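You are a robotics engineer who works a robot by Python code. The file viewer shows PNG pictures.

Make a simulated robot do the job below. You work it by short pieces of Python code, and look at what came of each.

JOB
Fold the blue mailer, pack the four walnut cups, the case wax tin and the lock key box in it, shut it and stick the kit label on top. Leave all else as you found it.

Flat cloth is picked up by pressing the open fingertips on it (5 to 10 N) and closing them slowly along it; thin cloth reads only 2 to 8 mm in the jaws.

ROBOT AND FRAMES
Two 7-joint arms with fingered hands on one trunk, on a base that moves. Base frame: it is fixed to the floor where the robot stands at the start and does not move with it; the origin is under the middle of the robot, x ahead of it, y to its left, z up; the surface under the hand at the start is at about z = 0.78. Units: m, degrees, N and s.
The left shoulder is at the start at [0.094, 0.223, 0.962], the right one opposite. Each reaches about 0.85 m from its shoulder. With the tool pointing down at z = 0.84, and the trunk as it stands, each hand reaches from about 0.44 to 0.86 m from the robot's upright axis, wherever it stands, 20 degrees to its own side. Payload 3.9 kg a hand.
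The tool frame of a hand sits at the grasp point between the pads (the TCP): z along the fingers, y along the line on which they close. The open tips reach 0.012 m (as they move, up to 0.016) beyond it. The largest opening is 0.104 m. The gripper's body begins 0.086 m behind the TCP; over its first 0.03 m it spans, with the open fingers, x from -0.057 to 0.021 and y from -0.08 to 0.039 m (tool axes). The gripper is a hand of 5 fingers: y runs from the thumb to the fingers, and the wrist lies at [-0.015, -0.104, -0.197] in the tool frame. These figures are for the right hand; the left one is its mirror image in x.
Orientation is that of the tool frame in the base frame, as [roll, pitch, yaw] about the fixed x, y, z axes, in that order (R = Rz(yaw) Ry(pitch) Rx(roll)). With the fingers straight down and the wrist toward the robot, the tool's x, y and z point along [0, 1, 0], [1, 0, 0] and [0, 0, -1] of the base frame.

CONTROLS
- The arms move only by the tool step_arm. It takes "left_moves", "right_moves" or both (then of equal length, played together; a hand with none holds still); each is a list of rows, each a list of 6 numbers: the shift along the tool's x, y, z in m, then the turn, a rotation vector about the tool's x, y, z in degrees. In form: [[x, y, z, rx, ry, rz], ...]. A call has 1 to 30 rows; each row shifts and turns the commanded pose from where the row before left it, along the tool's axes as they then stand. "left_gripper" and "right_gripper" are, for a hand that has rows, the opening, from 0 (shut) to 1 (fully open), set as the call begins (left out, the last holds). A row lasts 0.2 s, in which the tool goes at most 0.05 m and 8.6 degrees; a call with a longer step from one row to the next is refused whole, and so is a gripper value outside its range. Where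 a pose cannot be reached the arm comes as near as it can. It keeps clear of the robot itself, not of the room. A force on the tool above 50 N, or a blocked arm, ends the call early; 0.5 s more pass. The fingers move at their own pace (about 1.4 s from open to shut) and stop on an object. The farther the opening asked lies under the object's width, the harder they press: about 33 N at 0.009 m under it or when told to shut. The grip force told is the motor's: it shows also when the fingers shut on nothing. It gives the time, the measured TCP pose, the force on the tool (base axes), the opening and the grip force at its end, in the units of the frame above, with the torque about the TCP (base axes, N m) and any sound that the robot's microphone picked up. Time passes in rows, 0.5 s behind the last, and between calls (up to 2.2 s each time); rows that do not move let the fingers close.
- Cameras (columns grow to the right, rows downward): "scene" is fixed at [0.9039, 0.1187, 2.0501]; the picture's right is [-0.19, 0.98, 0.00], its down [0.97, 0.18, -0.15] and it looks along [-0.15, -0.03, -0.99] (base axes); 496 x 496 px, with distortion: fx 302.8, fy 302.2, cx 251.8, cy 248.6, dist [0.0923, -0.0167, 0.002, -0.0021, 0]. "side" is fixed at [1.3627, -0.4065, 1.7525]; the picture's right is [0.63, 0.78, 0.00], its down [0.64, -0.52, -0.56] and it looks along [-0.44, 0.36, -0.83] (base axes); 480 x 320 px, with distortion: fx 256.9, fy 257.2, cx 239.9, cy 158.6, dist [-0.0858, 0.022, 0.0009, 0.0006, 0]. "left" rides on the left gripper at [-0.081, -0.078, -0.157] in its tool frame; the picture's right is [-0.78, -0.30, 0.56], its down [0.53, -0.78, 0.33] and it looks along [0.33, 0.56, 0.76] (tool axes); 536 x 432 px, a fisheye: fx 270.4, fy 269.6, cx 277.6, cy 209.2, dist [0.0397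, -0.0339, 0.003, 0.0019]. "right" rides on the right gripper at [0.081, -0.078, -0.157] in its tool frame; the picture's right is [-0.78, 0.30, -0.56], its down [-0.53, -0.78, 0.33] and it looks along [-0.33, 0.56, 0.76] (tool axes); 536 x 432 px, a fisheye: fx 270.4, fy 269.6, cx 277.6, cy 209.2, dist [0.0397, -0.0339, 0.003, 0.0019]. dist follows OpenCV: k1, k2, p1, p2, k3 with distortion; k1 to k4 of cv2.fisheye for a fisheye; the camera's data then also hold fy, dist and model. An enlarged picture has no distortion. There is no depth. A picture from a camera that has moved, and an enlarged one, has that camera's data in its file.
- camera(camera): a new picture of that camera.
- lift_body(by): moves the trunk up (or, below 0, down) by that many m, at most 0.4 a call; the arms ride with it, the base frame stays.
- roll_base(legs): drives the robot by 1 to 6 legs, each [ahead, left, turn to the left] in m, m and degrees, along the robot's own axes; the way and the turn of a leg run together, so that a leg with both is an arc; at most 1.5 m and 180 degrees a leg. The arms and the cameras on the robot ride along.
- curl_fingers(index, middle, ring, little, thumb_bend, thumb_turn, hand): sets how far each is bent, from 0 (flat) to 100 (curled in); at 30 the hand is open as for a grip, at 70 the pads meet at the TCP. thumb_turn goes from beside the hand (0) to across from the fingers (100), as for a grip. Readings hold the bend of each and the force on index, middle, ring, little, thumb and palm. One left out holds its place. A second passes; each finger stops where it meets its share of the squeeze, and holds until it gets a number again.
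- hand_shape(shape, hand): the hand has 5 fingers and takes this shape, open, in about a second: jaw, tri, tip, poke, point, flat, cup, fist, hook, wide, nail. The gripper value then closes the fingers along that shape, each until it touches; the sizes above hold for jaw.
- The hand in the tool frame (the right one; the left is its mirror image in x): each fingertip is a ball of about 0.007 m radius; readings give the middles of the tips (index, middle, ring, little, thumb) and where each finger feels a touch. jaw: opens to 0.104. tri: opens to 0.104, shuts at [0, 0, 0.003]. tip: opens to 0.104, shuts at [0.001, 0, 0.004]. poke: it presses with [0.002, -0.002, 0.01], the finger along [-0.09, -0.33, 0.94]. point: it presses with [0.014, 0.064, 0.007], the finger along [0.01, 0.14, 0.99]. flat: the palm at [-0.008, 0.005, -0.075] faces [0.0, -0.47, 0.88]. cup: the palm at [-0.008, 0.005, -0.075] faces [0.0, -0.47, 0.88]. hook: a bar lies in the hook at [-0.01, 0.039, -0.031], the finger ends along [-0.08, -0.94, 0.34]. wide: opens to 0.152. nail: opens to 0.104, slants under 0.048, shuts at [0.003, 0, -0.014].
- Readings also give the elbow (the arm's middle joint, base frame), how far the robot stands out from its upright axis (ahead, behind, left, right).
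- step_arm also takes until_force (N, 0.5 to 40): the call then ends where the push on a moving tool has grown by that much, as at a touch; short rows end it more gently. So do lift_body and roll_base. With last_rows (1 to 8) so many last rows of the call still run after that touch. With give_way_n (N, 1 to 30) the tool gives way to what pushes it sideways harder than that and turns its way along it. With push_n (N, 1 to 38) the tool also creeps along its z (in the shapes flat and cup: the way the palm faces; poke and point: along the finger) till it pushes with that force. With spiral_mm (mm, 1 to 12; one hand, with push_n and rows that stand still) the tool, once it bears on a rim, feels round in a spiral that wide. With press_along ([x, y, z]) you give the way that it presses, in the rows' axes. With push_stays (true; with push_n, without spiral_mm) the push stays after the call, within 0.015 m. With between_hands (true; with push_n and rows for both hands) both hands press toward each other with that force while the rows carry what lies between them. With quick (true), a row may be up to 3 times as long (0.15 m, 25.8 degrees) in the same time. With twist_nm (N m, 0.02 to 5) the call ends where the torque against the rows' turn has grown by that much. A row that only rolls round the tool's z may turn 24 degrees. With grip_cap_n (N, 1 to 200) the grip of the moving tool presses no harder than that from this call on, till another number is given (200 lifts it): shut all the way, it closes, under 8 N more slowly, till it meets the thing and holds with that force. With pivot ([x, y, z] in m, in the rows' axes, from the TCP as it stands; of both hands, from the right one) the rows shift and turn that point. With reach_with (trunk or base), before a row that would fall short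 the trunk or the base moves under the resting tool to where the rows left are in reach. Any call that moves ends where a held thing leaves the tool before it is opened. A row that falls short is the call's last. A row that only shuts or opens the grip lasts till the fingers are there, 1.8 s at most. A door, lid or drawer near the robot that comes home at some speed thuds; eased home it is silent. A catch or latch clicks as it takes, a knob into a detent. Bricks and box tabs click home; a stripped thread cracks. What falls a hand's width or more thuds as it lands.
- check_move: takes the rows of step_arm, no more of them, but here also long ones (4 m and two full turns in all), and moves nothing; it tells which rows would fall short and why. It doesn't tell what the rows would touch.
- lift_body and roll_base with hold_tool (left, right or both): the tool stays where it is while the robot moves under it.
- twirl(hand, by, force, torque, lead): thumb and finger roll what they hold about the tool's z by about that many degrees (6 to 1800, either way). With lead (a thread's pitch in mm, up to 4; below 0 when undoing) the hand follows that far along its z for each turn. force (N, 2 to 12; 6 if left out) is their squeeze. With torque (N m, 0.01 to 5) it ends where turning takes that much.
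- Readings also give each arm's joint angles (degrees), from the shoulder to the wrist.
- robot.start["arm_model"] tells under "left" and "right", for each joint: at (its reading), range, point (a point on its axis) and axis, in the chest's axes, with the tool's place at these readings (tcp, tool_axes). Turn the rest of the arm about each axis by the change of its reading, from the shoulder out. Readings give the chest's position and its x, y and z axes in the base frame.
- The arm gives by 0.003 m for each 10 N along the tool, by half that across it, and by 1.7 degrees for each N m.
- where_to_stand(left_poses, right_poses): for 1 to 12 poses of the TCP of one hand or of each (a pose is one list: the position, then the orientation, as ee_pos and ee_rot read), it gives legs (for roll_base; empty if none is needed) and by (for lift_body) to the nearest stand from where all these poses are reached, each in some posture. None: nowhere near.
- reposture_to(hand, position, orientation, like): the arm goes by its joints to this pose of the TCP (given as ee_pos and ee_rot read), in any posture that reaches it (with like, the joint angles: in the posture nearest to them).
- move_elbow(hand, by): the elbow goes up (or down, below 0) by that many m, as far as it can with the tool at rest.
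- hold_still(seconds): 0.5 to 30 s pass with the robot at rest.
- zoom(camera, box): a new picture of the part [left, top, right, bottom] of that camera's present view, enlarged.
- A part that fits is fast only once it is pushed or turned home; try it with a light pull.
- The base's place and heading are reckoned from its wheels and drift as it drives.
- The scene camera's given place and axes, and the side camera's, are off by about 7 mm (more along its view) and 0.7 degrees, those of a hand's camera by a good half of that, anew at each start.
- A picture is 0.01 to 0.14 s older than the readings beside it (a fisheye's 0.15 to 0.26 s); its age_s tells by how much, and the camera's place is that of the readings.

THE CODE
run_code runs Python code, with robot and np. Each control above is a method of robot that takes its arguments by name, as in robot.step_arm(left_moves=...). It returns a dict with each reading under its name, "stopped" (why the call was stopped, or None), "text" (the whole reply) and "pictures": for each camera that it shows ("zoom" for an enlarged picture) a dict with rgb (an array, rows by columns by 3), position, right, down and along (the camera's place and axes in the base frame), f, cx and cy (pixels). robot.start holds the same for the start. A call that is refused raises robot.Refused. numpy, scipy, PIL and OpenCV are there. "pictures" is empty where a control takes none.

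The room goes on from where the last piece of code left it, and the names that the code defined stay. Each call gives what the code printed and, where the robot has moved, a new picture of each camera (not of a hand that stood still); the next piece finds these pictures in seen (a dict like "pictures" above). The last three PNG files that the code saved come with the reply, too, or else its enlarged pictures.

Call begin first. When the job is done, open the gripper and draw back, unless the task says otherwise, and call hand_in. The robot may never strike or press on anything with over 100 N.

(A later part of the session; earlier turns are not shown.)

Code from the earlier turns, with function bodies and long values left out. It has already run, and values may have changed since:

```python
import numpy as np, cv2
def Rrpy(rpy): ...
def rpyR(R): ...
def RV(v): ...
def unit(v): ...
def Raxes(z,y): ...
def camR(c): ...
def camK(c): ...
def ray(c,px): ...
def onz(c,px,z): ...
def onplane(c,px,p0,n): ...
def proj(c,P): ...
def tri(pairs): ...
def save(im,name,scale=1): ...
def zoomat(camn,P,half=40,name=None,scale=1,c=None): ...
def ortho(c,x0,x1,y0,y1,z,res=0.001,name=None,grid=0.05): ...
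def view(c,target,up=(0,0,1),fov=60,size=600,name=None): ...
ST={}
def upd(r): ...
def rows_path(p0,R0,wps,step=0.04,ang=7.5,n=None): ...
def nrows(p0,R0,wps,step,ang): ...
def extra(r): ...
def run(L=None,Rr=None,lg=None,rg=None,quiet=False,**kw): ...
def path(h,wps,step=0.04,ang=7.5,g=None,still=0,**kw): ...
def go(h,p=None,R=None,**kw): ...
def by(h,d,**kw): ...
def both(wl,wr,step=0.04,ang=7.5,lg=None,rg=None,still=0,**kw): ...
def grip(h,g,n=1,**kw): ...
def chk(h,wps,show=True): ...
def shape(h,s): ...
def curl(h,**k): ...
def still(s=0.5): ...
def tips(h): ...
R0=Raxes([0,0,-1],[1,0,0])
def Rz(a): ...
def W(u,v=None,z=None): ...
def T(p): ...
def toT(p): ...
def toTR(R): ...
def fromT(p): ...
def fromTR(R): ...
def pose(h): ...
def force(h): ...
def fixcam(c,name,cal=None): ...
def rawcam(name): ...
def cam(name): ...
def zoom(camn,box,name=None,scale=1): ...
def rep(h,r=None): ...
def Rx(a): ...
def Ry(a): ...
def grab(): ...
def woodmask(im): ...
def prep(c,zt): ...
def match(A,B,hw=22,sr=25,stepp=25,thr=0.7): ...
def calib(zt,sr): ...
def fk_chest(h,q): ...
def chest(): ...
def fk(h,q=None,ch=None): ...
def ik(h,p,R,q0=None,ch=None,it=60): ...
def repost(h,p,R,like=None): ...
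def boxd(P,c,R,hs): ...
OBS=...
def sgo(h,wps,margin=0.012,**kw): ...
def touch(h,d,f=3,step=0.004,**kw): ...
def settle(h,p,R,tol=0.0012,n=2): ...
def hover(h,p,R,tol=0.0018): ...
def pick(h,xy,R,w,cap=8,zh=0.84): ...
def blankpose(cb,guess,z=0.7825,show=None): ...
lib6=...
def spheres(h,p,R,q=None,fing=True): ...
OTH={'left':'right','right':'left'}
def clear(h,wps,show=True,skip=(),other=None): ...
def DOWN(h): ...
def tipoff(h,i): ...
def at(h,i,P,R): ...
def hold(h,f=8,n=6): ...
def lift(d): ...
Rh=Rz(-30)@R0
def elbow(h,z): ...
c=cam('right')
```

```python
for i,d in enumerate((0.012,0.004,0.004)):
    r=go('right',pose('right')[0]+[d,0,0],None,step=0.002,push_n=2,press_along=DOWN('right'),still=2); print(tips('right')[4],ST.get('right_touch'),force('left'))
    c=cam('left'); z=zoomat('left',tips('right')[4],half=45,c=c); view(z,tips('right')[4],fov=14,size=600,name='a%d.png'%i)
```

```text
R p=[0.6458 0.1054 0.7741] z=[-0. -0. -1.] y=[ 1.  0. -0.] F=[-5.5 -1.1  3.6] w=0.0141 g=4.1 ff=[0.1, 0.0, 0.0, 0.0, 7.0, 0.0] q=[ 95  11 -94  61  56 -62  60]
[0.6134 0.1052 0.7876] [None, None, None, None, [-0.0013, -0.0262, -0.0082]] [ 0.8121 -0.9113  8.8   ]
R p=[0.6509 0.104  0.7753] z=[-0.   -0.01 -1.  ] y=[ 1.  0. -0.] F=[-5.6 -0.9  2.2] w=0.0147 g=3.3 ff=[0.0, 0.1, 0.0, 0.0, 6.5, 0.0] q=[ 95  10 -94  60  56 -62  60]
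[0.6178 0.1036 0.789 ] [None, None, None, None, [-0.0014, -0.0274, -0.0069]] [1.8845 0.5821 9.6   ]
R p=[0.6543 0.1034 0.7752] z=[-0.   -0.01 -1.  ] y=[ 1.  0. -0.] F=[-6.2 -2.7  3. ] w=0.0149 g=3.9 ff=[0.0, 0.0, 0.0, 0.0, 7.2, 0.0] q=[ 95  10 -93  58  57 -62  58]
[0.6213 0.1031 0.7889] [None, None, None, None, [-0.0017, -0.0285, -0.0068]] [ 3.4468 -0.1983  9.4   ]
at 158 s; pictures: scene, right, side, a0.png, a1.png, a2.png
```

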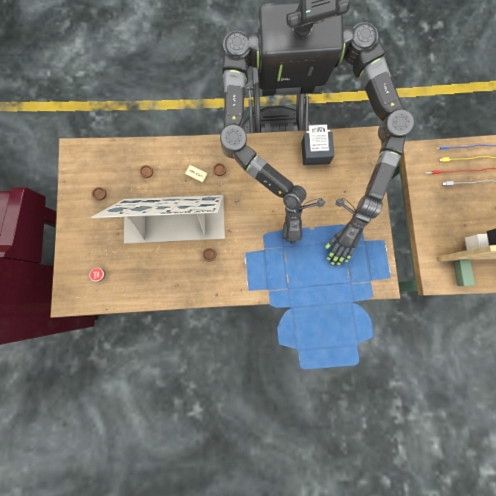

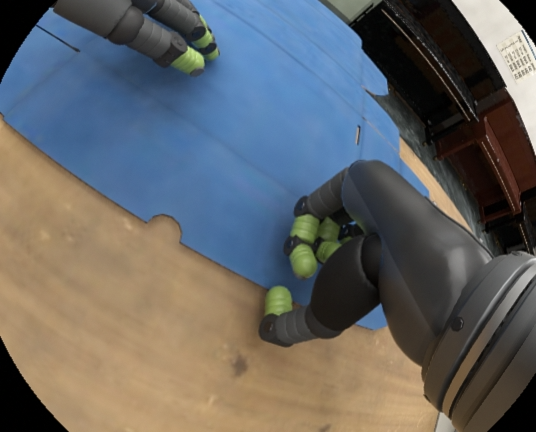

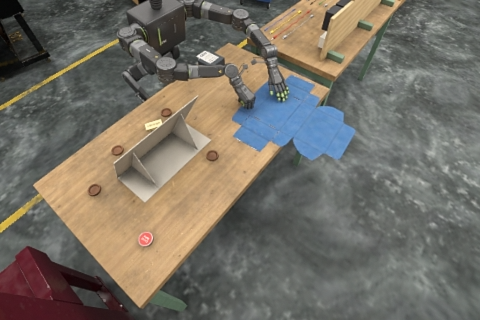

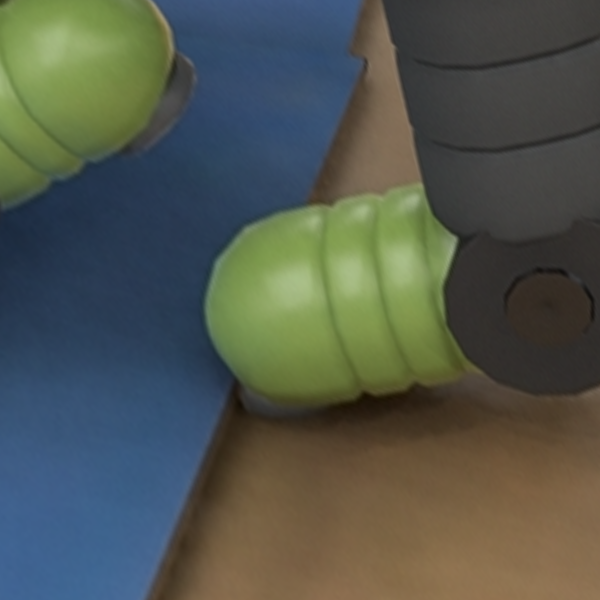

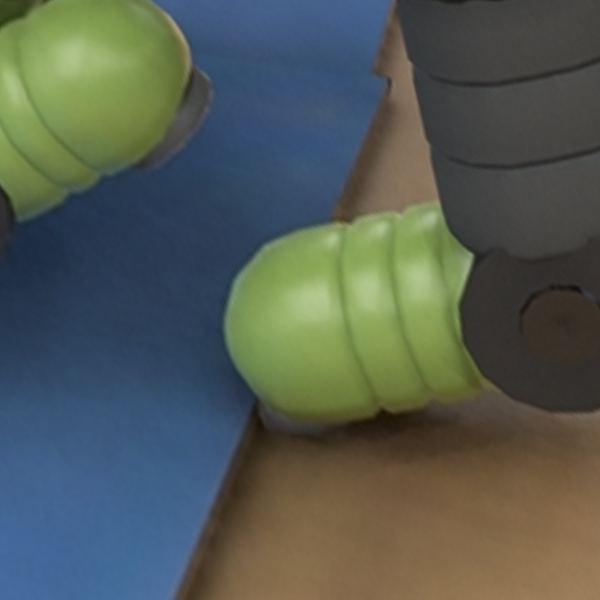

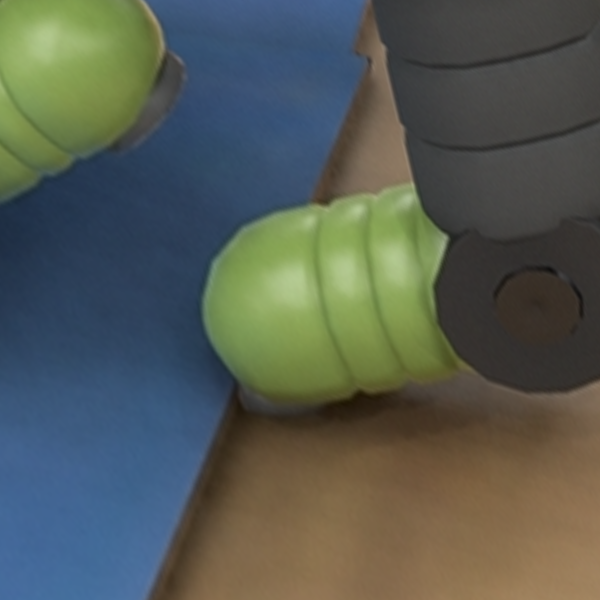

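```python
for i,d in enumerate(([0.0005,0,0.003],[0.0005,0,0.004],[0.001,0,0.005])):
    r=by('right',d,step=0.001,still=2); print(tips('right')[4],ST.get('right_touch'),force('left'))
    c=cam('left'); z=zoomat('left',tips('right')[4],half=45,c=c); view(z,tips('right')[4],fov=14,size=600,name='a%d.png'%i)
```

```text
R p=[0.6558 0.1042 0.7761] z=[-0.   -0.01 -1.  ] y=[ 1.  0. -0.] F=[-4.3 -2.1 -0.1] w=0.0149 g=2.5 ff=[0.1, 0.0, 0.0, 0.0, 5.1, 0.0] q=[ 95  10 -93  59  56 -62  59]
[0.6227 0.1038 0.7898] [None, None, None, None, [-0.0035, -0.0286, -0.0066]] [3.9069 1.7481 9.5   ]
R p=[0.6553 0.1059 0.779 ] z=[-0. -0. -1.] y=[ 1.  0. -0.] F=[-4.  -1.1 -1. ] w=0.0150 g=2.5 ff=[0.0, 0.0, 0.0, 0.1, 4.5, 0.0] q=[ 96  10 -93  59  57 -62  58]
[0.6223 0.1055 0.7927] [None, None, None, None, [-0.004, -0.0282, -0.0052]] [3.0753 0.4034 9.8   ]
R p=[0.6574 0.1034 0.7867] z=[ 0. -0. -1.] y=[1. 0. 0.] F=[-0.6 -0.2  0.1] w=0.0133 g=0.0 ff=[0.0, 0.0, 0.0, 0.0, 0.0, 0.1] q=[ 96  10 -92  59  57 -62  58]
[0.6267 0.1047 0.8006] [None, None, None, None, [-0.004, -0.0282, -0.0052]] [2.663  0.3981 9.8   ]
at 164 s; pictures: scene, right, side, a0.png, a1.png, a2.png
```

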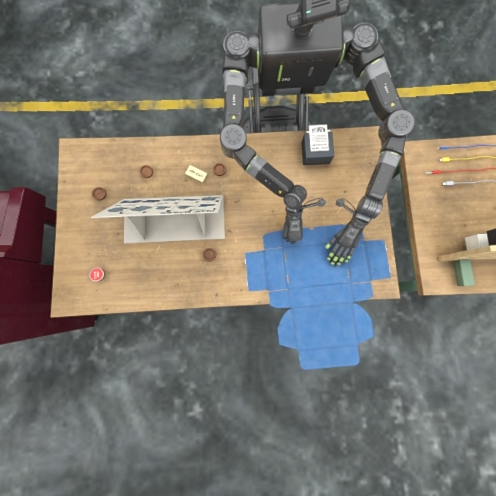

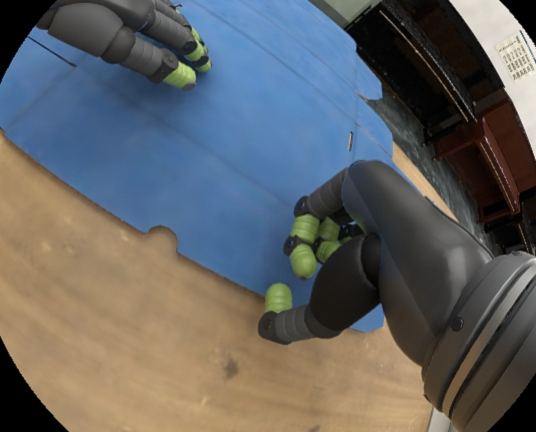

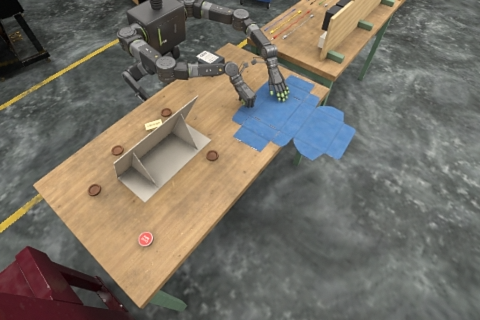

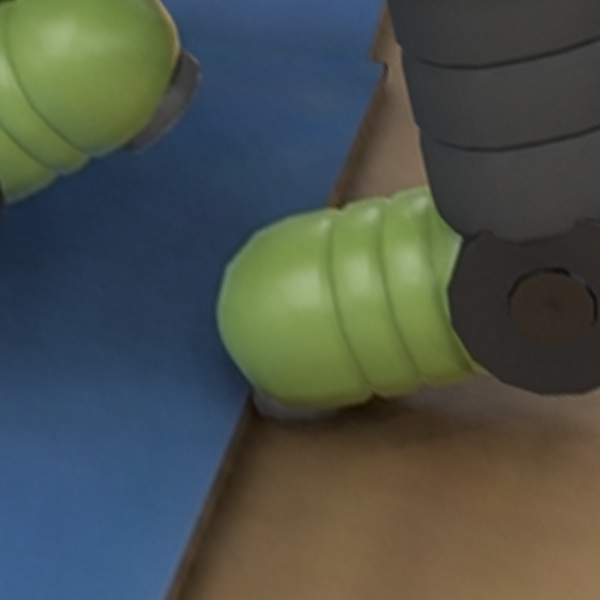

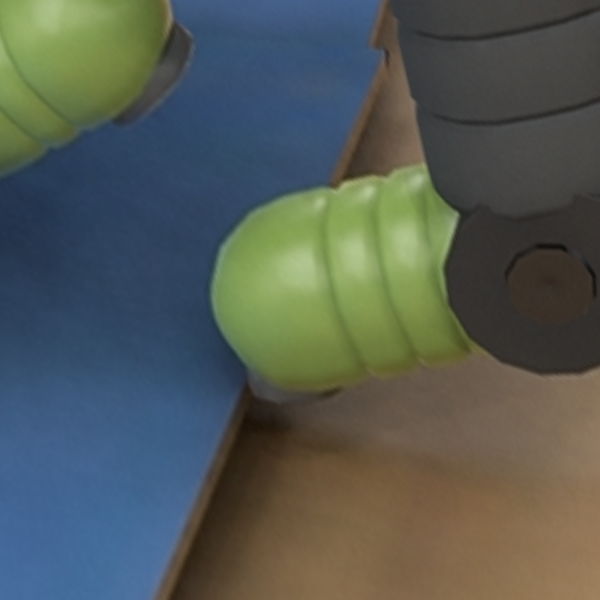

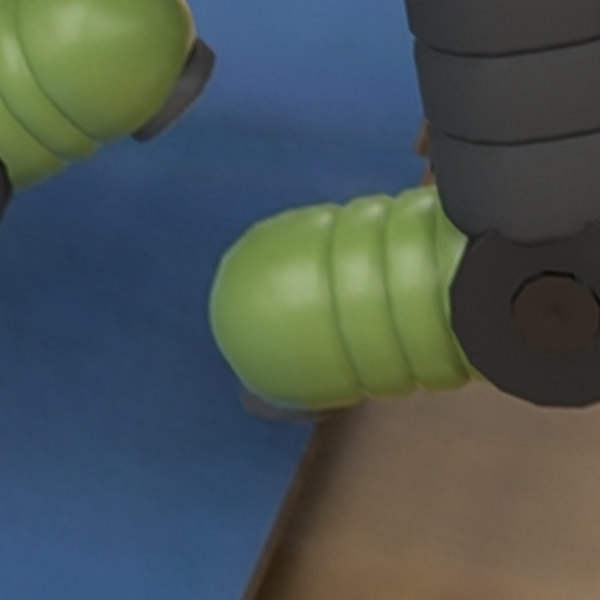

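```python
by('right',[-0.02,0,0],step=0.005,quiet=True)
touch('right',[0,0,-0.016],f=2.5,step=0.002); print(tips('right')[4]); still()
c=cam('right'); z=zoomat('right',[0.625,0.15,0.781],half=50,c=c,name='a.png',scale=1.5)
c=cam('left'); z=zoomat('left',tips('right')[4]+[0.015,0,0],half=45,c=c); view(z,tips('right')[4]+[0.015,0,0],fov=14,size=600,name='b.png')
cb2=zoom('scene',[235,190,400,355]); ortho(cb2,0.55,1.0,-0.15,0.52,0.783,res=0.0007,name='c.png')
```

```text
>> stopped in row 8 (right hand): the force on the tool changed by as much as was asked; the commanded pose now lies on the row's line, as far along as the tool got
   STOPPED: stopped in row 8 (right hand): the force on the tool changed by as much as was asked; the commanded pose now lies on the row's line, as far along as the tool got
R p=[0.6386 0.1046 0.7748] z=[ 0.   -0.01 -1.  ] y=[1. 0. 0.] F=[-1.5  0.3 -0.3] w=0.0134 g=0.2 ff=[0.1, 0.0, 0.0, 0.1, 0.5, 0.0] q=[ 95  12 -93  65  54 -64  62]
[0.6082 0.1052 0.7895]
at 168 s; pictures: scene, right, side, a.png, b.png, c.png
```

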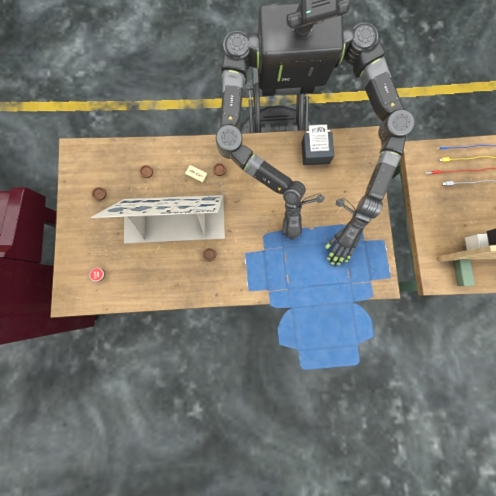

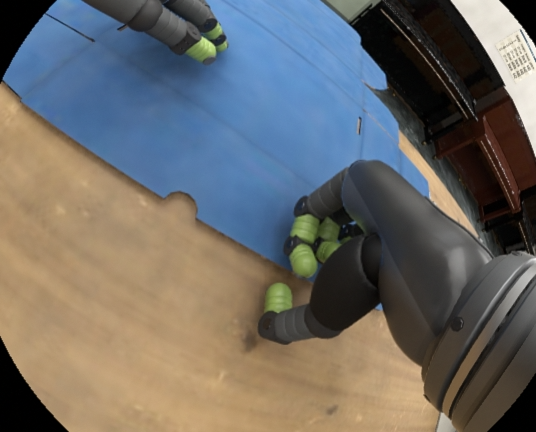

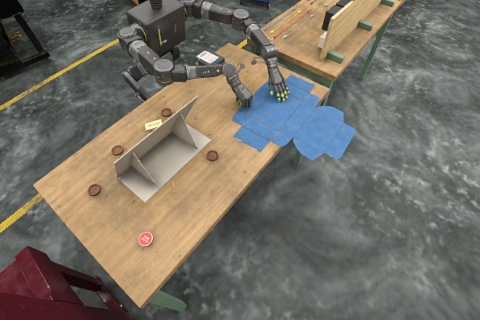

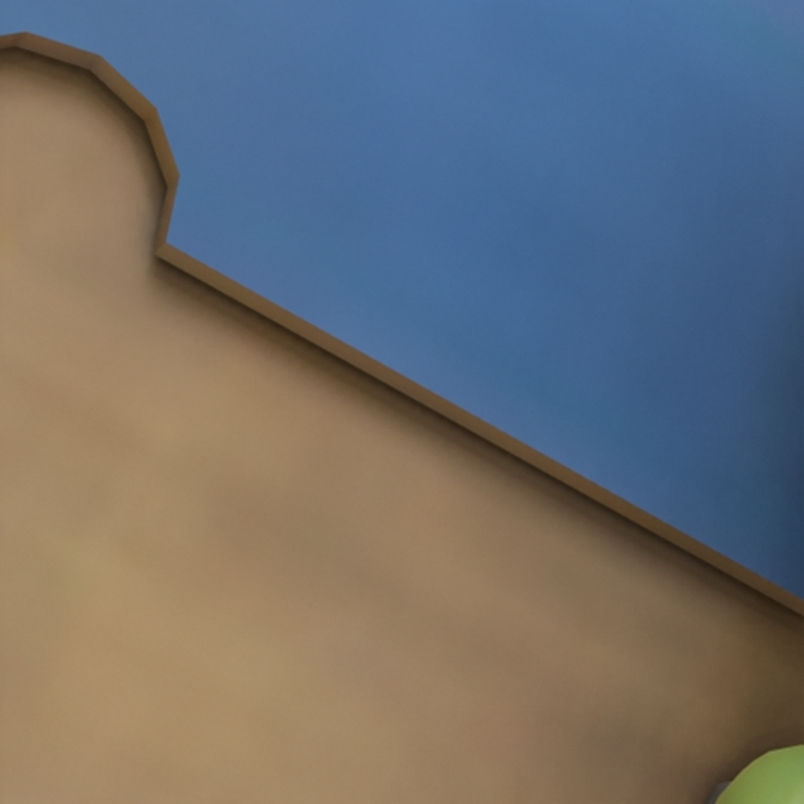

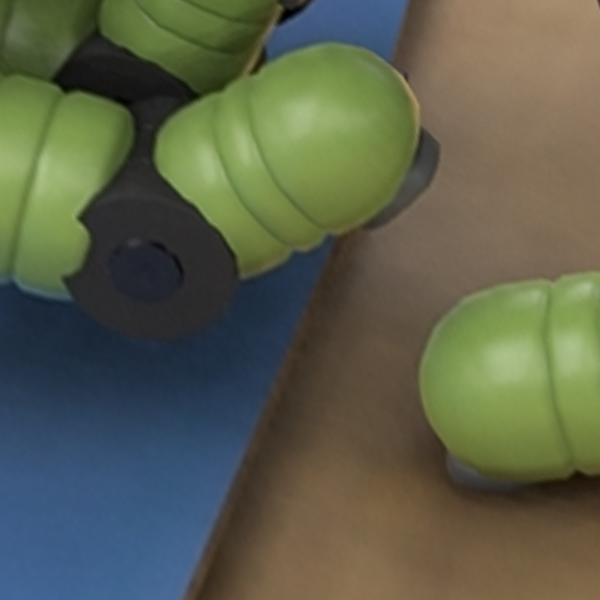

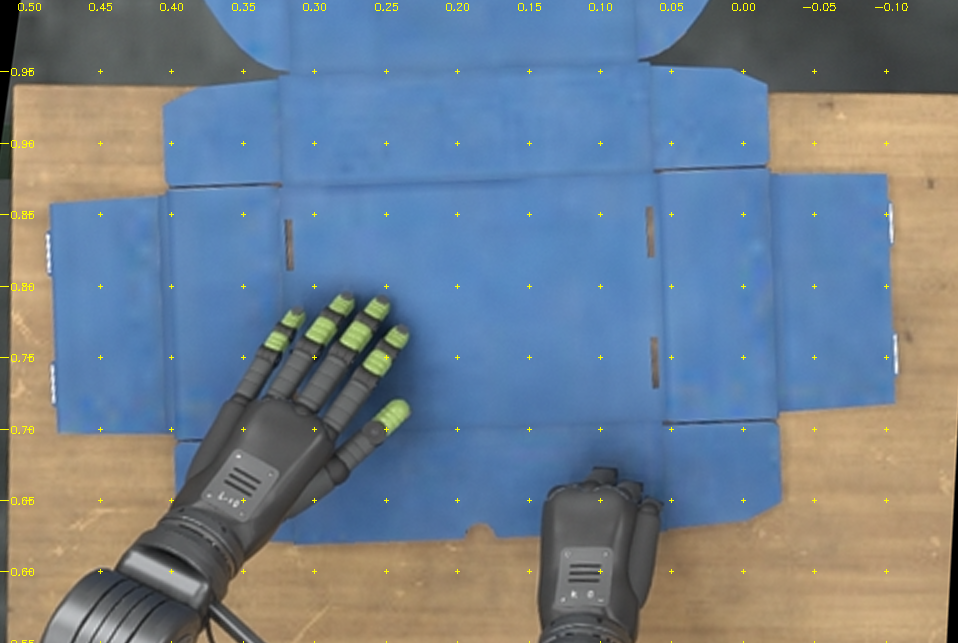

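```python
def side_view(h_cam,P,name,half=45,fov=14):
    c=cam(h_cam); z=zoomat(h_cam,P,half=half,c=c); return view(z,P,fov=fov,size=600,name=name)
touch('right',[0.025,0,0],f=4,step=0.0015); print(tips('right')[4],ST.get('right_touch'))
side_view('left',tips('right')[4],'a.png')
by('right',[0.002,0,0.005],step=0.001,still=1); print(tips('right')[4],ST.get('right_touch'))
side_view('left',tips('right')[4],'b.png')
by('right',[0.002,0,0.005],step=0.001,still=1); print(tips('right')[4],ST.get('right_touch'))
side_view('left',tips('right')[4],'c.png')
```

```text
>> stopped in row 13 (right hand): the force on the tool changed by as much as was asked; the commanded pose now lies on the row's line, as far along as the tool got
   STOPPED: stopped in row 13 (right hand): the force on the tool changed by as much as was asked; the commanded pose now lies on the row's line, as far along as the tool got
R p=[0.6531 0.1037 0.7749] z=[ 0. -0. -1.] y=[1. 0. 0.] F=[-1.5  0.3  1.8] w=0.0136 g=1.4 ff=[0.0, 0.0, 0.0, 0.0, 2.8, 0.0] q=[ 94  10 -92  59  55 -62  59]
[0.6219 0.1047 0.7884] [None, None, None, None, [0.0004, -0.0255, -0.0075]]
R p=[0.6548 0.104  0.7791] z=[ 0.   -0.01 -1.  ] y=[1. 0. 0.] F=[-2.1 -0.6  0. ] w=0.0145 g=1.5 ff=[0.0, 0.1, 0.0, 0.0, 2.8, 0.0] q=[ 95  10 -92  59  55 -63  58]
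[0.6228 0.1051 0.7927] [None, None, None, None, [-0.0029, -0.027, -0.0063]]
R p=[0.6576 0.1038 0.7833] z=[ 0.   -0.01 -1.  ] y=[1. 0. 0.] F=[0.6 0.2 0.4] w=0.0134 g=0.1 ff=[0.1, 0.0, 0.1, 0.0, 0.0, 0.0] q=[ 95  10 -91  58  56 -63  58]
[0.6261 0.105  0.7974] [None, None, None, None, [-0.0029, -0.027, -0.0063]]
at 174 s; pictures: scene, right, side, a.png, b.png, c.png
```

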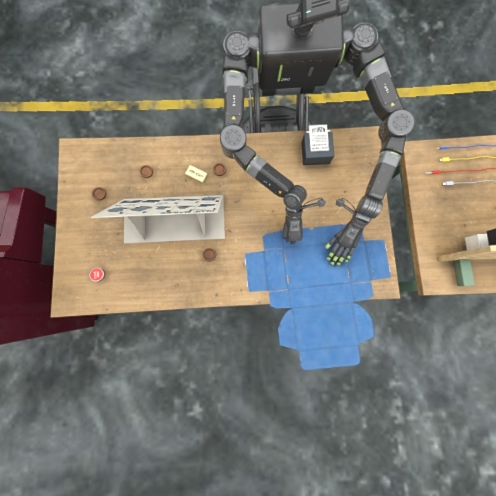

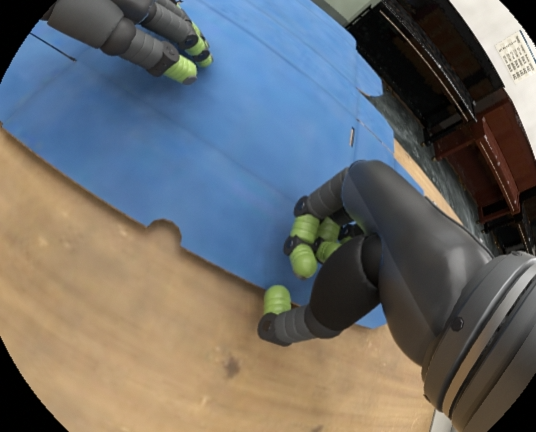

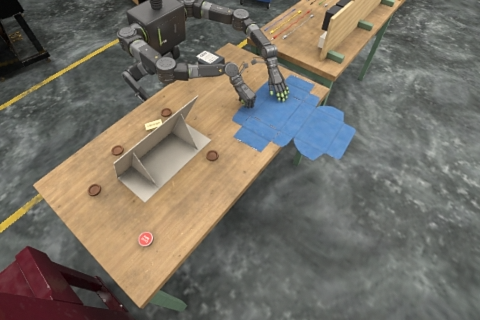

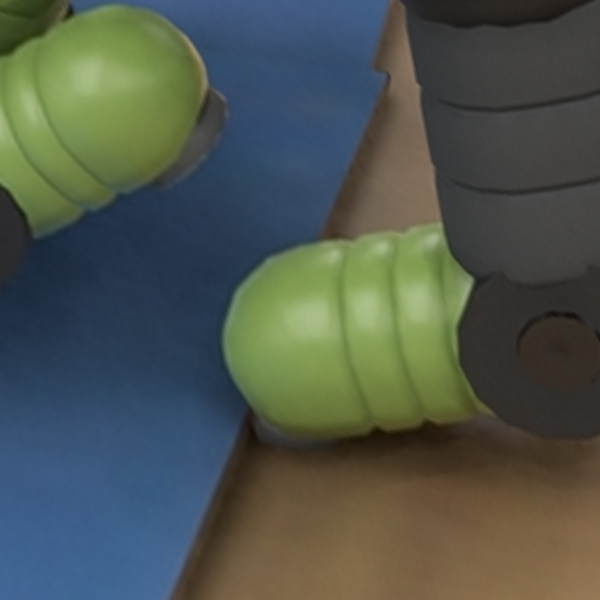

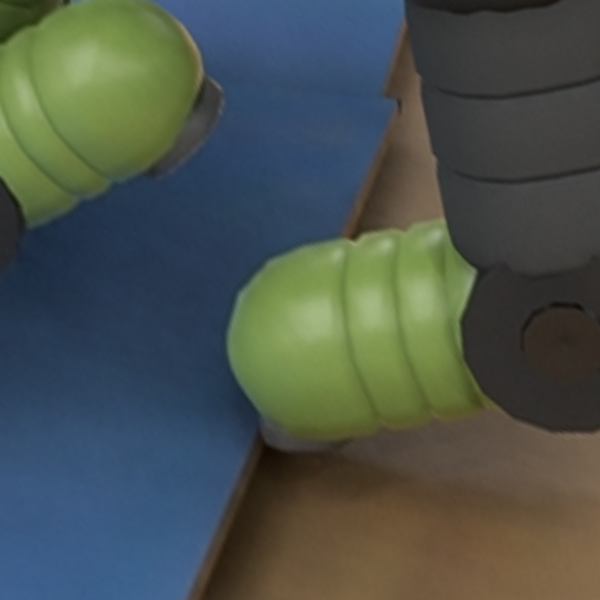

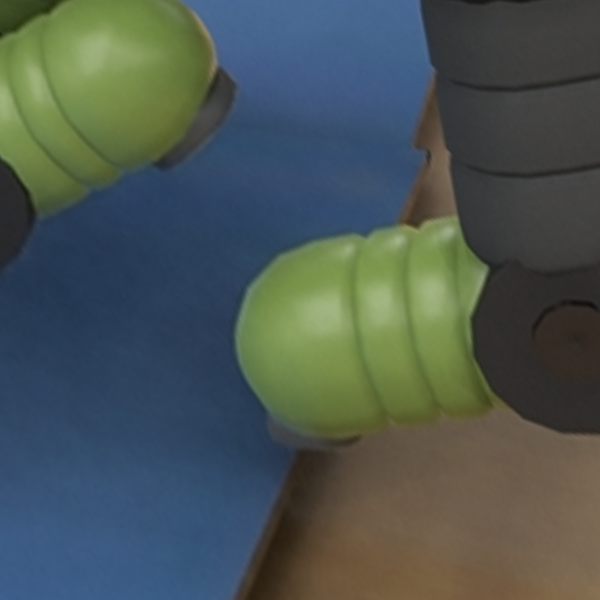

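```python
by('right',[-0.02,0,0.002],step=0.005,quiet=True)
hold('left',22,n=8)
Rn=Ry(-6)@R0
p,R=at('right',4,[0.607,0.125,0.797],Rn); sgo('right',[(p,R)],still=1)
touch('right',[0,0,-0.016],f=2.5,step=0.002); print(tips('right')[4],ST.get('right_touch'))
touch('right',[0.025,0,0.0005],f=5,step=0.0015); print(tips('right')[4],ST.get('right_touch'))
side_view('left',tips('right')[4],'a.png')
def ALONG(h,d): return [float(x) for x in pose(h)[1].T@unit(d)]
p,R=pose('right')
rows=[[0]*6]*4+rows_path(p,R,[(p+[0,0,0.012],R)],step=0.002)
run(Rr=rows,push_n=8,press_along=ALONG('right',[1,0,0])); print(tips('right')[4],ST.get('right_touch'),force('left'))
side_view('left',tips('right')[4],'b.png')
```

```text
L p=[0.6922 0.2945 0.7567] z=[ 0.08 -0.04 -1.  ] y=[ 0.87 -0.49  0.09] F=[-4.1  3.1 19.8] w=0.0960 g=0.0 ff=[0.1, 20.0, 0.4, 0.0, 0.0, 0.0] q=[ 92  24 -92  49  92 -39  -7]
right clear {'arm': (0.031, 'cam-cam')} ik err 0.000 0.0 [ 95.  11. -93.  67.  47. -63.  68.]
R p=[0.6405 0.1234 0.786 ] z=[ 0.1  0.  -1. ] y=[ 1.  -0.   0.1] F=[ 0.5 -0.6 -0.1] w=0.0133 g=0.1 ff=[0.0, 0.0, 0.1, 0.0, 0.1, 0.1] q=[ 94  11 -92  68  47 -64  68]
   >> stopped in row 7 (right hand): the force on the tool changed by as much as was asked; the commanded pose now lies on the row's line, as far along as the tool got
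   STOPPED: stopped in row 7 (right hand): the force on the tool changed by as much as was asked; the commanded pose now lies on the row's line, as far along as the tool got
R p=[0.6403 0.1241 0.7767] z=[ 0.1  0.  -1. ] y=[ 1.  -0.   0.1] F=[-0.8 -0.5  1.3] w=0.0131 g=0.2 ff=[0.0, 0.0, 0.0, 0.0, 0.8, 0.0] q=[ 94  11 -92  67  46 -63  68]
[0.6079 0.1248 0.789 ] [None, None, None, None, [-0.0032, -0.0338, -0.0067]]
   >> stopped in row 13 (right hand): the force on the tool changed by as much as was asked; the commanded pose now lies on the row's line, as far along as the tool got
   STOPPED: stopped in row 13 (right hand): the force on the tool changed by as much as was asked; the commanded pose now lies on the row's line, as far along as the tool got
R p=[0.6567 0.1231 0.7782] z=[ 0.1   0.01 -1.  ] y=[ 1.  -0.   0.1] F=[-1.6  0.1  0.8] w=0.0139 g=1.0 ff=[0.0, 0.0, 0.1, 0.0, 2.1, 0.0] q=[ 93   9 -92  62  47 -61  65]
[0.6234 0.1249 0.7884] [None, None, None, None, [-0.0021, -0.0272, -0.0062]]
R p=[0.6608 0.1223 0.7877] z=[ 0.1  0.  -1. ] y=[1.  0.  0.1] F=[-5.7 -0.7 -1.4] w=0.0153 g=2.4 ff=[0.0, 0.0, 0.0, 0.0, 5.7, 0.0] q=[ 94   9 -91  61  48 -62  64]
[0.6271 0.1233 0.7973] [None, None, None, None, [-0.0031, -0.0301, -0.0052]] [-0.2671  1.9128 20.4   ]
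at 187 s; pictures: scene, right, left, side, a.png, b.png
```

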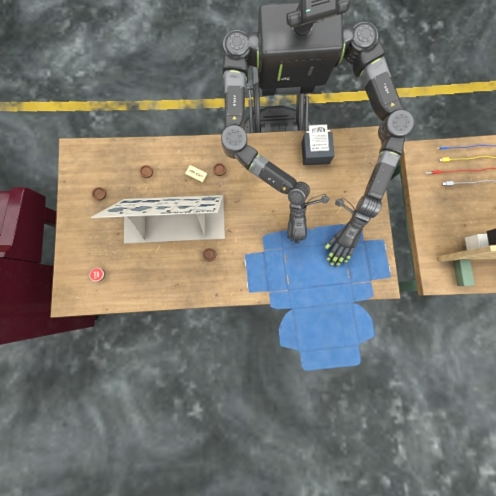

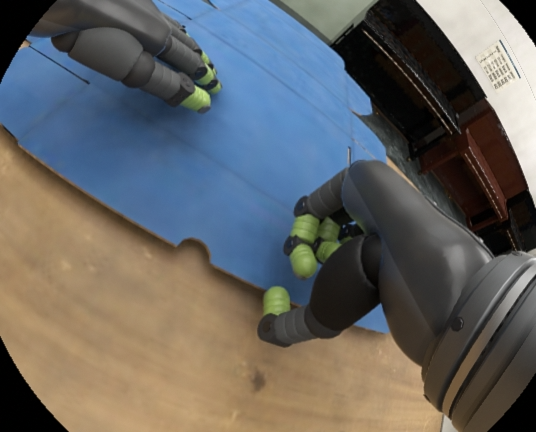

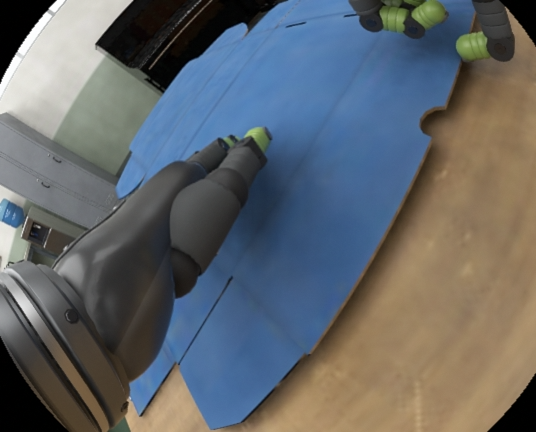

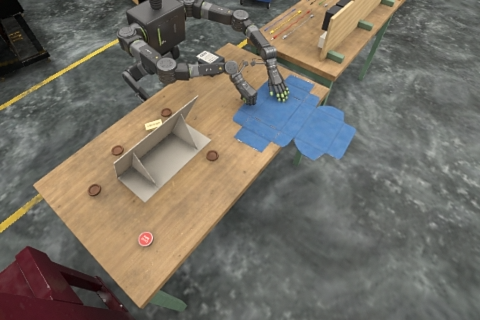

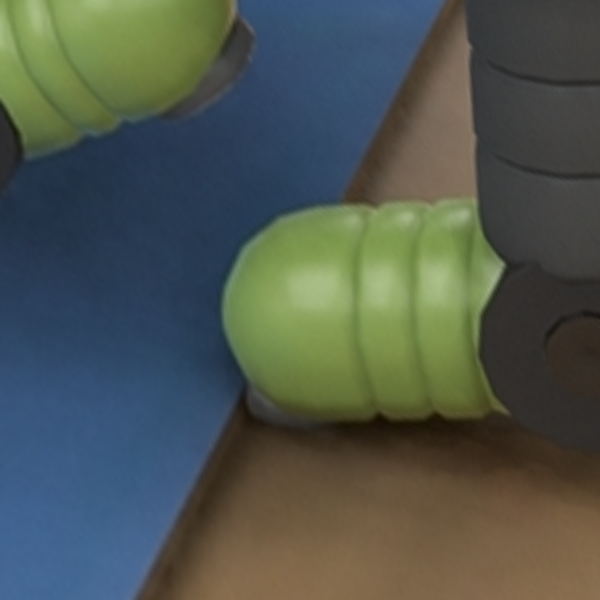

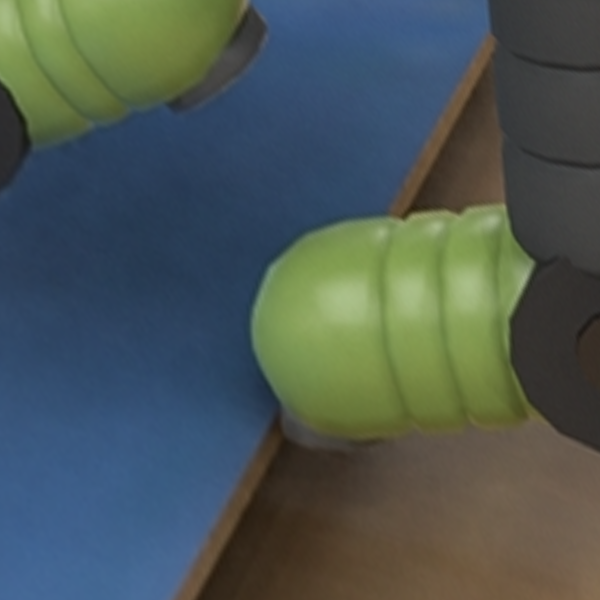

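```python
p,R=pose('right')
rows=rows_path(p,R,[(p+[0.003,0,0.018],R)],step=0.002)
run(Rr=rows,push_n=6.5,press_along=ALONG('right',[1,0,0])); print(tips('right')[4],ST.get('right_touch'),force('left'))
side_view('left',tips('right')[4],'a.png',half=70,fov=26)
by('right',[-0.015,0,0],step=0.003); still()
v=side_view('left',[0.64,0.13,0.80],'b.png',half=70,fov=26)
cb2=zoom('scene',[235,190,400,355]); ortho(cb2,0.55,1.0,-0.15,0.52,0.783,res=0.0007,name='c.png')
```

```text
R p=[0.6744 0.1234 0.8079] z=[ 0.1   0.   -0.99] y=[ 0.99 -0.    0.1 ] F=[-0.   0.4  0.9] w=0.0137 g=0.0 ff=[0.1, 0.1, 0.1, 0.0, 0.1, 0.1] q=[ 96   7 -89  56  50 -61  60]
[0.6415 0.1249 0.8191] [None, None, None, None, [-0.0031, -0.0301, -0.0052]] [-0.5644  2.394  20.6   ]
R p=[0.6613 0.1219 0.8078] z=[ 0.1   0.   -0.99] y=[ 0.99 -0.    0.1 ] F=[ 0.3  0.7 -0.4] w=0.0137 g=0.1 ff=[0.1, 0.1, 0.0, 0.1, 0.1, 0.0] q=[ 95  10 -89  62  48 -64  63]
at 191 s; pictures: scene, right, side, a.png, b.png, c.png
```

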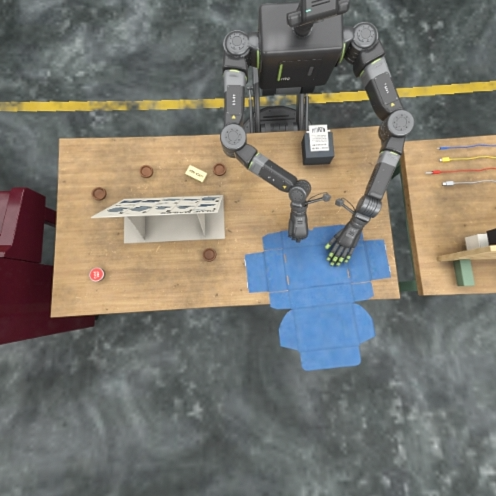

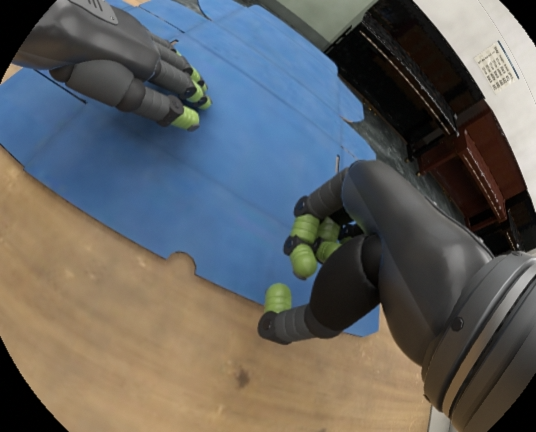

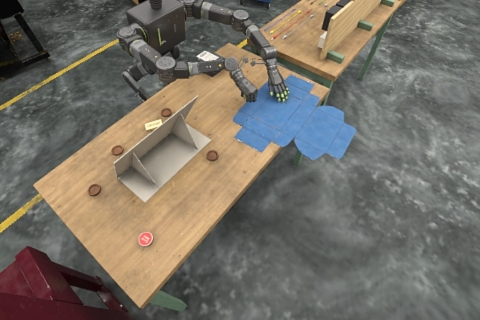

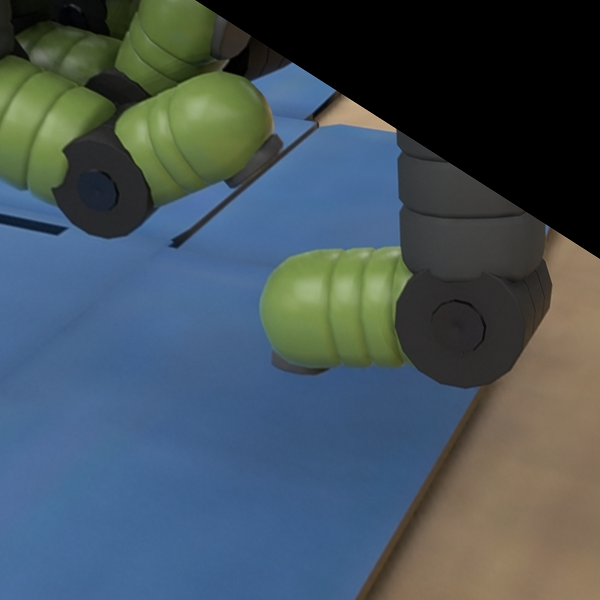

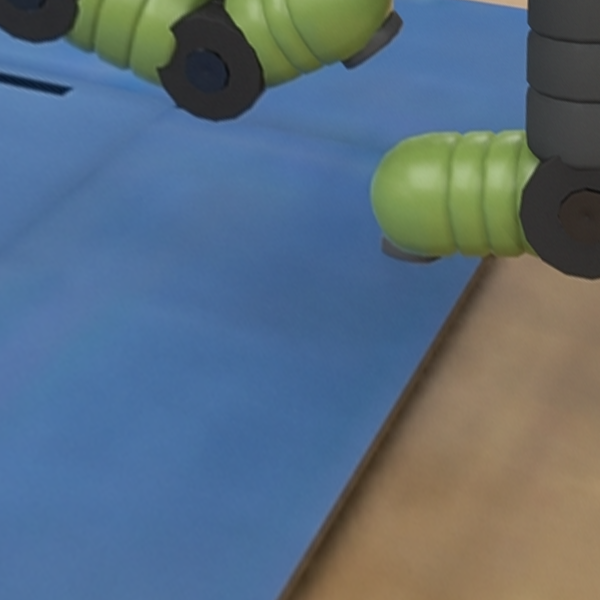

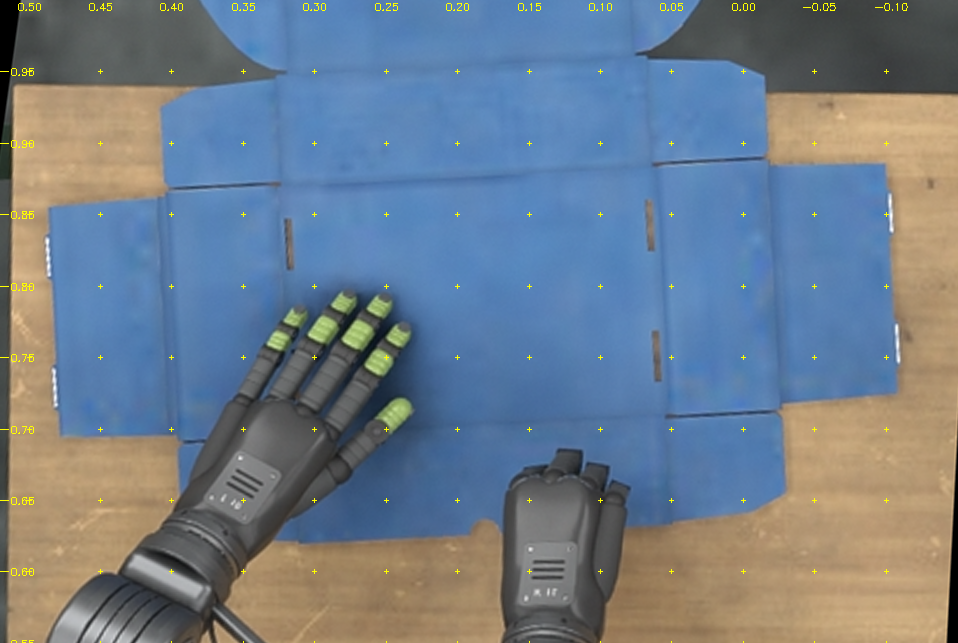

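```python
go('right',[0.58,0.10,0.84],R0)
shape('right','point'); still(0.5); print(ST['right_fingertips'],ST['right_bend'])
go('right',[0.585,0.10,0.805],R0,still=2)
P=tips('right')[0]+[-0.03,0,0.02]
v=side_view('left',P,'a.png',half=90,fov=36); print(proj(v,tips('right')))
by('right',[0,0,0.02],quiet=True)
curl('right',index=14,thumb_turn=10,thumb_bend=30); still(1.0); print(ST['right_fingertips'],ST['right_bend'])
go('right',[0.575,0.10,0.80],R0,still=2)
P=tips('right')[0]+[-0.03,0,0.02]
v=side_view('left',P,'b.png',half=90,fov=36); print(proj(v,tips('right')))
```

```text
R p=[0.5764 0.1008 0.839 ] z=[ 0. -0. -1.] y=[1. 0. 0.] F=[-0.   0.4  0.4] w=0.0137 g=0.0 ff=[0.0, 0.1, 0.0, 0.0, 0.1, 0.0] q=[ 98  20 -87  85  54 -77  69]
[[0.0137, 0.0622, 0.0006], [-0.0092, -0.0059, -0.0572], [-0.025, -0.0102, -0.0626], [-0.0371, -0.0094, -0.0667], [0.0183, 0.0309, -0.0261]] [29.0, 100.0, 100.0, 100.0, 100.0, 87.0]
R p=[0.5868 0.0997 0.8045] z=[ 0.    0.01 -1.  ] y=[1. 0. 0.] F=[-0.3  0.7 -0.6] w=0.0960 g=0.1 ff=[0.1, 0.0, 0.0, 0.0, 0.1, 0.0] q=[ 95  19 -88  82  51 -73  68]
[[162.8504 366.4926]
 [536.4967  89.722 ]
 [568.3712  44.8918]
 [569.569   12.9367]
 [299.6374 276.5045]]
[[0.0089, 0.0804, -0.0096], [-0.0092, -0.0059, -0.0572], [-0.025, -0.0102, -0.0626], [-0.0371, -0.0094, -0.0667], [0.1015, -0.0387, -0.0583]] [15.0, 100.0, 100.0, 100.0, 34.0, 20.0]
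R p=[0.5755 0.0988 0.8021] z=[ 0. -0. -1.] y=[1. 0. 0.] F=[ 1.  -0.1  0.8] w=0.1453 g=0.1 ff=[0.0, 0.1, 0.1, 0.0, 0.0, 0.0] q=[ 95  20 -90  85  50 -74  71]
[[ 166.5837  368.1296]
 [ 625.6616  163.6762]
 [ 654.3718  117.7849]
 [ 652.6557   85.0082]
 [1108.0927  519.4579]]
at 199 s; pictures: scene, right, side, a.png, b.png
```

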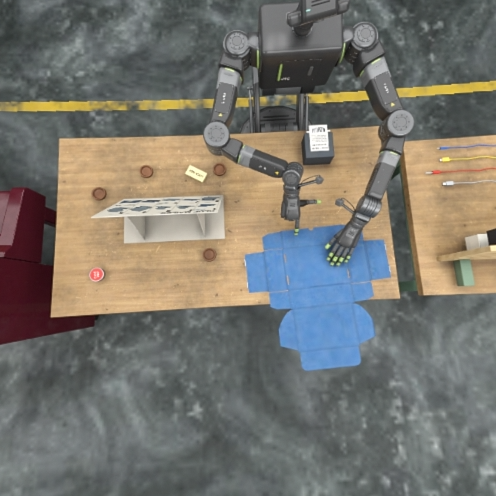

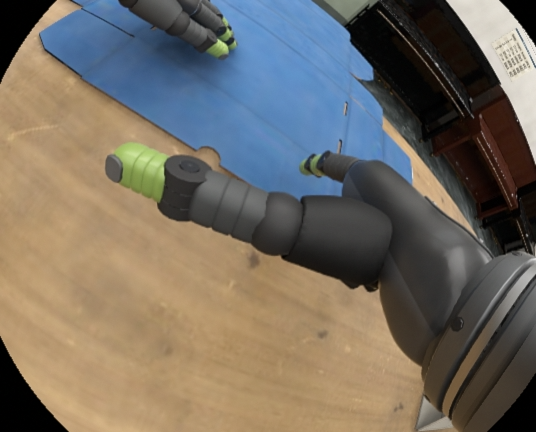

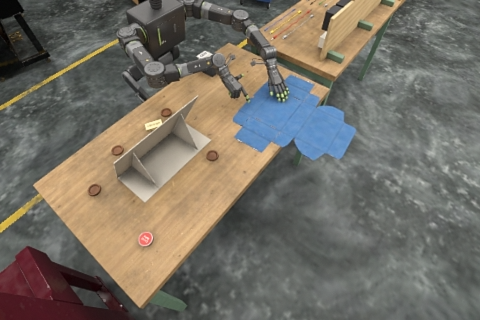

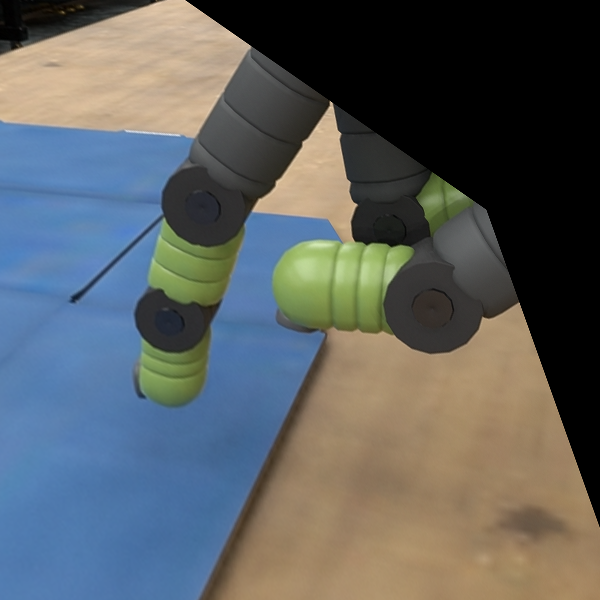

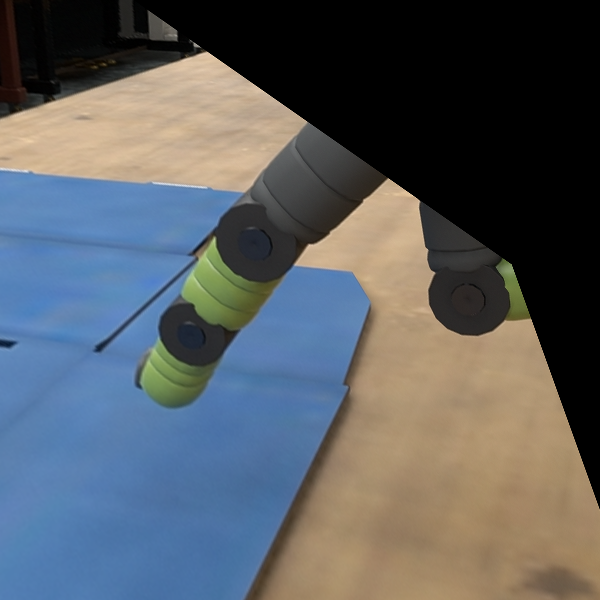

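```python
curl('right',thumb_turn=30,thumb_bend=100); still(1.0); print(ST['right_fingertips'],ST['right_bend'])
Ra=Ry(14)@R0
sgo('right',[at('right',0,[0.61,0.125,0.81],R0),at('right',0,[0.61,0.125,0.797],Ra)],still=1)
touch('right',[0,0,-0.016],f=2.5,step=0.002); print(tips('right')[0],ST.get('right_touch'))
touch('right',[0.025,0,0.0],f=4,step=0.0015); print(tips('right')[0],ST.get('right_touch'))
v=side_view('left',tips('right')[0],'a.png')
```

```text
[[0.0089, 0.0804, -0.0096], [-0.0092, -0.0059, -0.0572], [-0.025, -0.0102, -0.0626], [-0.0371, -0.0094, -0.0667], [0.0252, 0.0358, -0.0361]] [15.0, 100.0, 100.0, 100.0, 100.0, 81.0]
right clear {} ik err 0.000 0.0 [ 96.  17. -87.  82.  65. -82.  66.]
R p=[0.5282 0.1165 0.8061] z=[-0.25  0.   -0.97] y=[ 0.97 -0.   -0.25] F=[ 0.6 -0.6 -0.4] w=0.0383 g=0.0 ff=[0.1, 0.0, 0.1, 0.0, 0.0, 0.1] q=[ 96  17 -86  82  65 -82  66]
   >> stopped in row 8 (right hand): the force on the tool changed by as much as was asked; the commanded pose now lies on the row's line, as far along as the tool got
   STOPPED: stopped in row 8 (right hand): the force on the tool changed by as much as was asked; the commanded pose now lies on the row's line, as far along as the tool got
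R p=[0.5297 0.1175 0.7962] z=[-0.24  0.   -0.97] y=[ 0.97 -0.   -0.24] F=[0.2 0.1 2.6] w=0.0377 g=1.0 ff=[2.4, 0.0, 0.1, 0.0, 0.0, 0.0] q=[ 95  17 -86  82  63 -82  67]
[0.6069 0.1266 0.7848] [[0.0084, 0.0795, -0.0013], None, None, None, None]
   >> stopped in row 12 (right hand): the force on the tool changed by as much as was asked; the commanded pose now lies on the row's line, as far along as the tool got
   STOPPED: stopped in row 12 (right hand): the force on the tool changed by as much as was asked; the commanded pose now lies on the row's line, as far along as the tool got
R p=[0.5428 0.1193 0.795 ] z=[-0.24  0.   -0.97] y=[ 0.97  0.   -0.24] F=[-4.8 -1.   2.2] w=0.0389 g=3.0 ff=[5.3, 0.1, 0.0, 0.0, 0.1, 0.0] q=[ 95  16 -86  78  63 -81  64]
[0.6231 0.1288 0.7843] [[0.0096, 0.087, -0.0066], None, None, None, None]
at 207 s; pictures: scene, right, side, a.png
```

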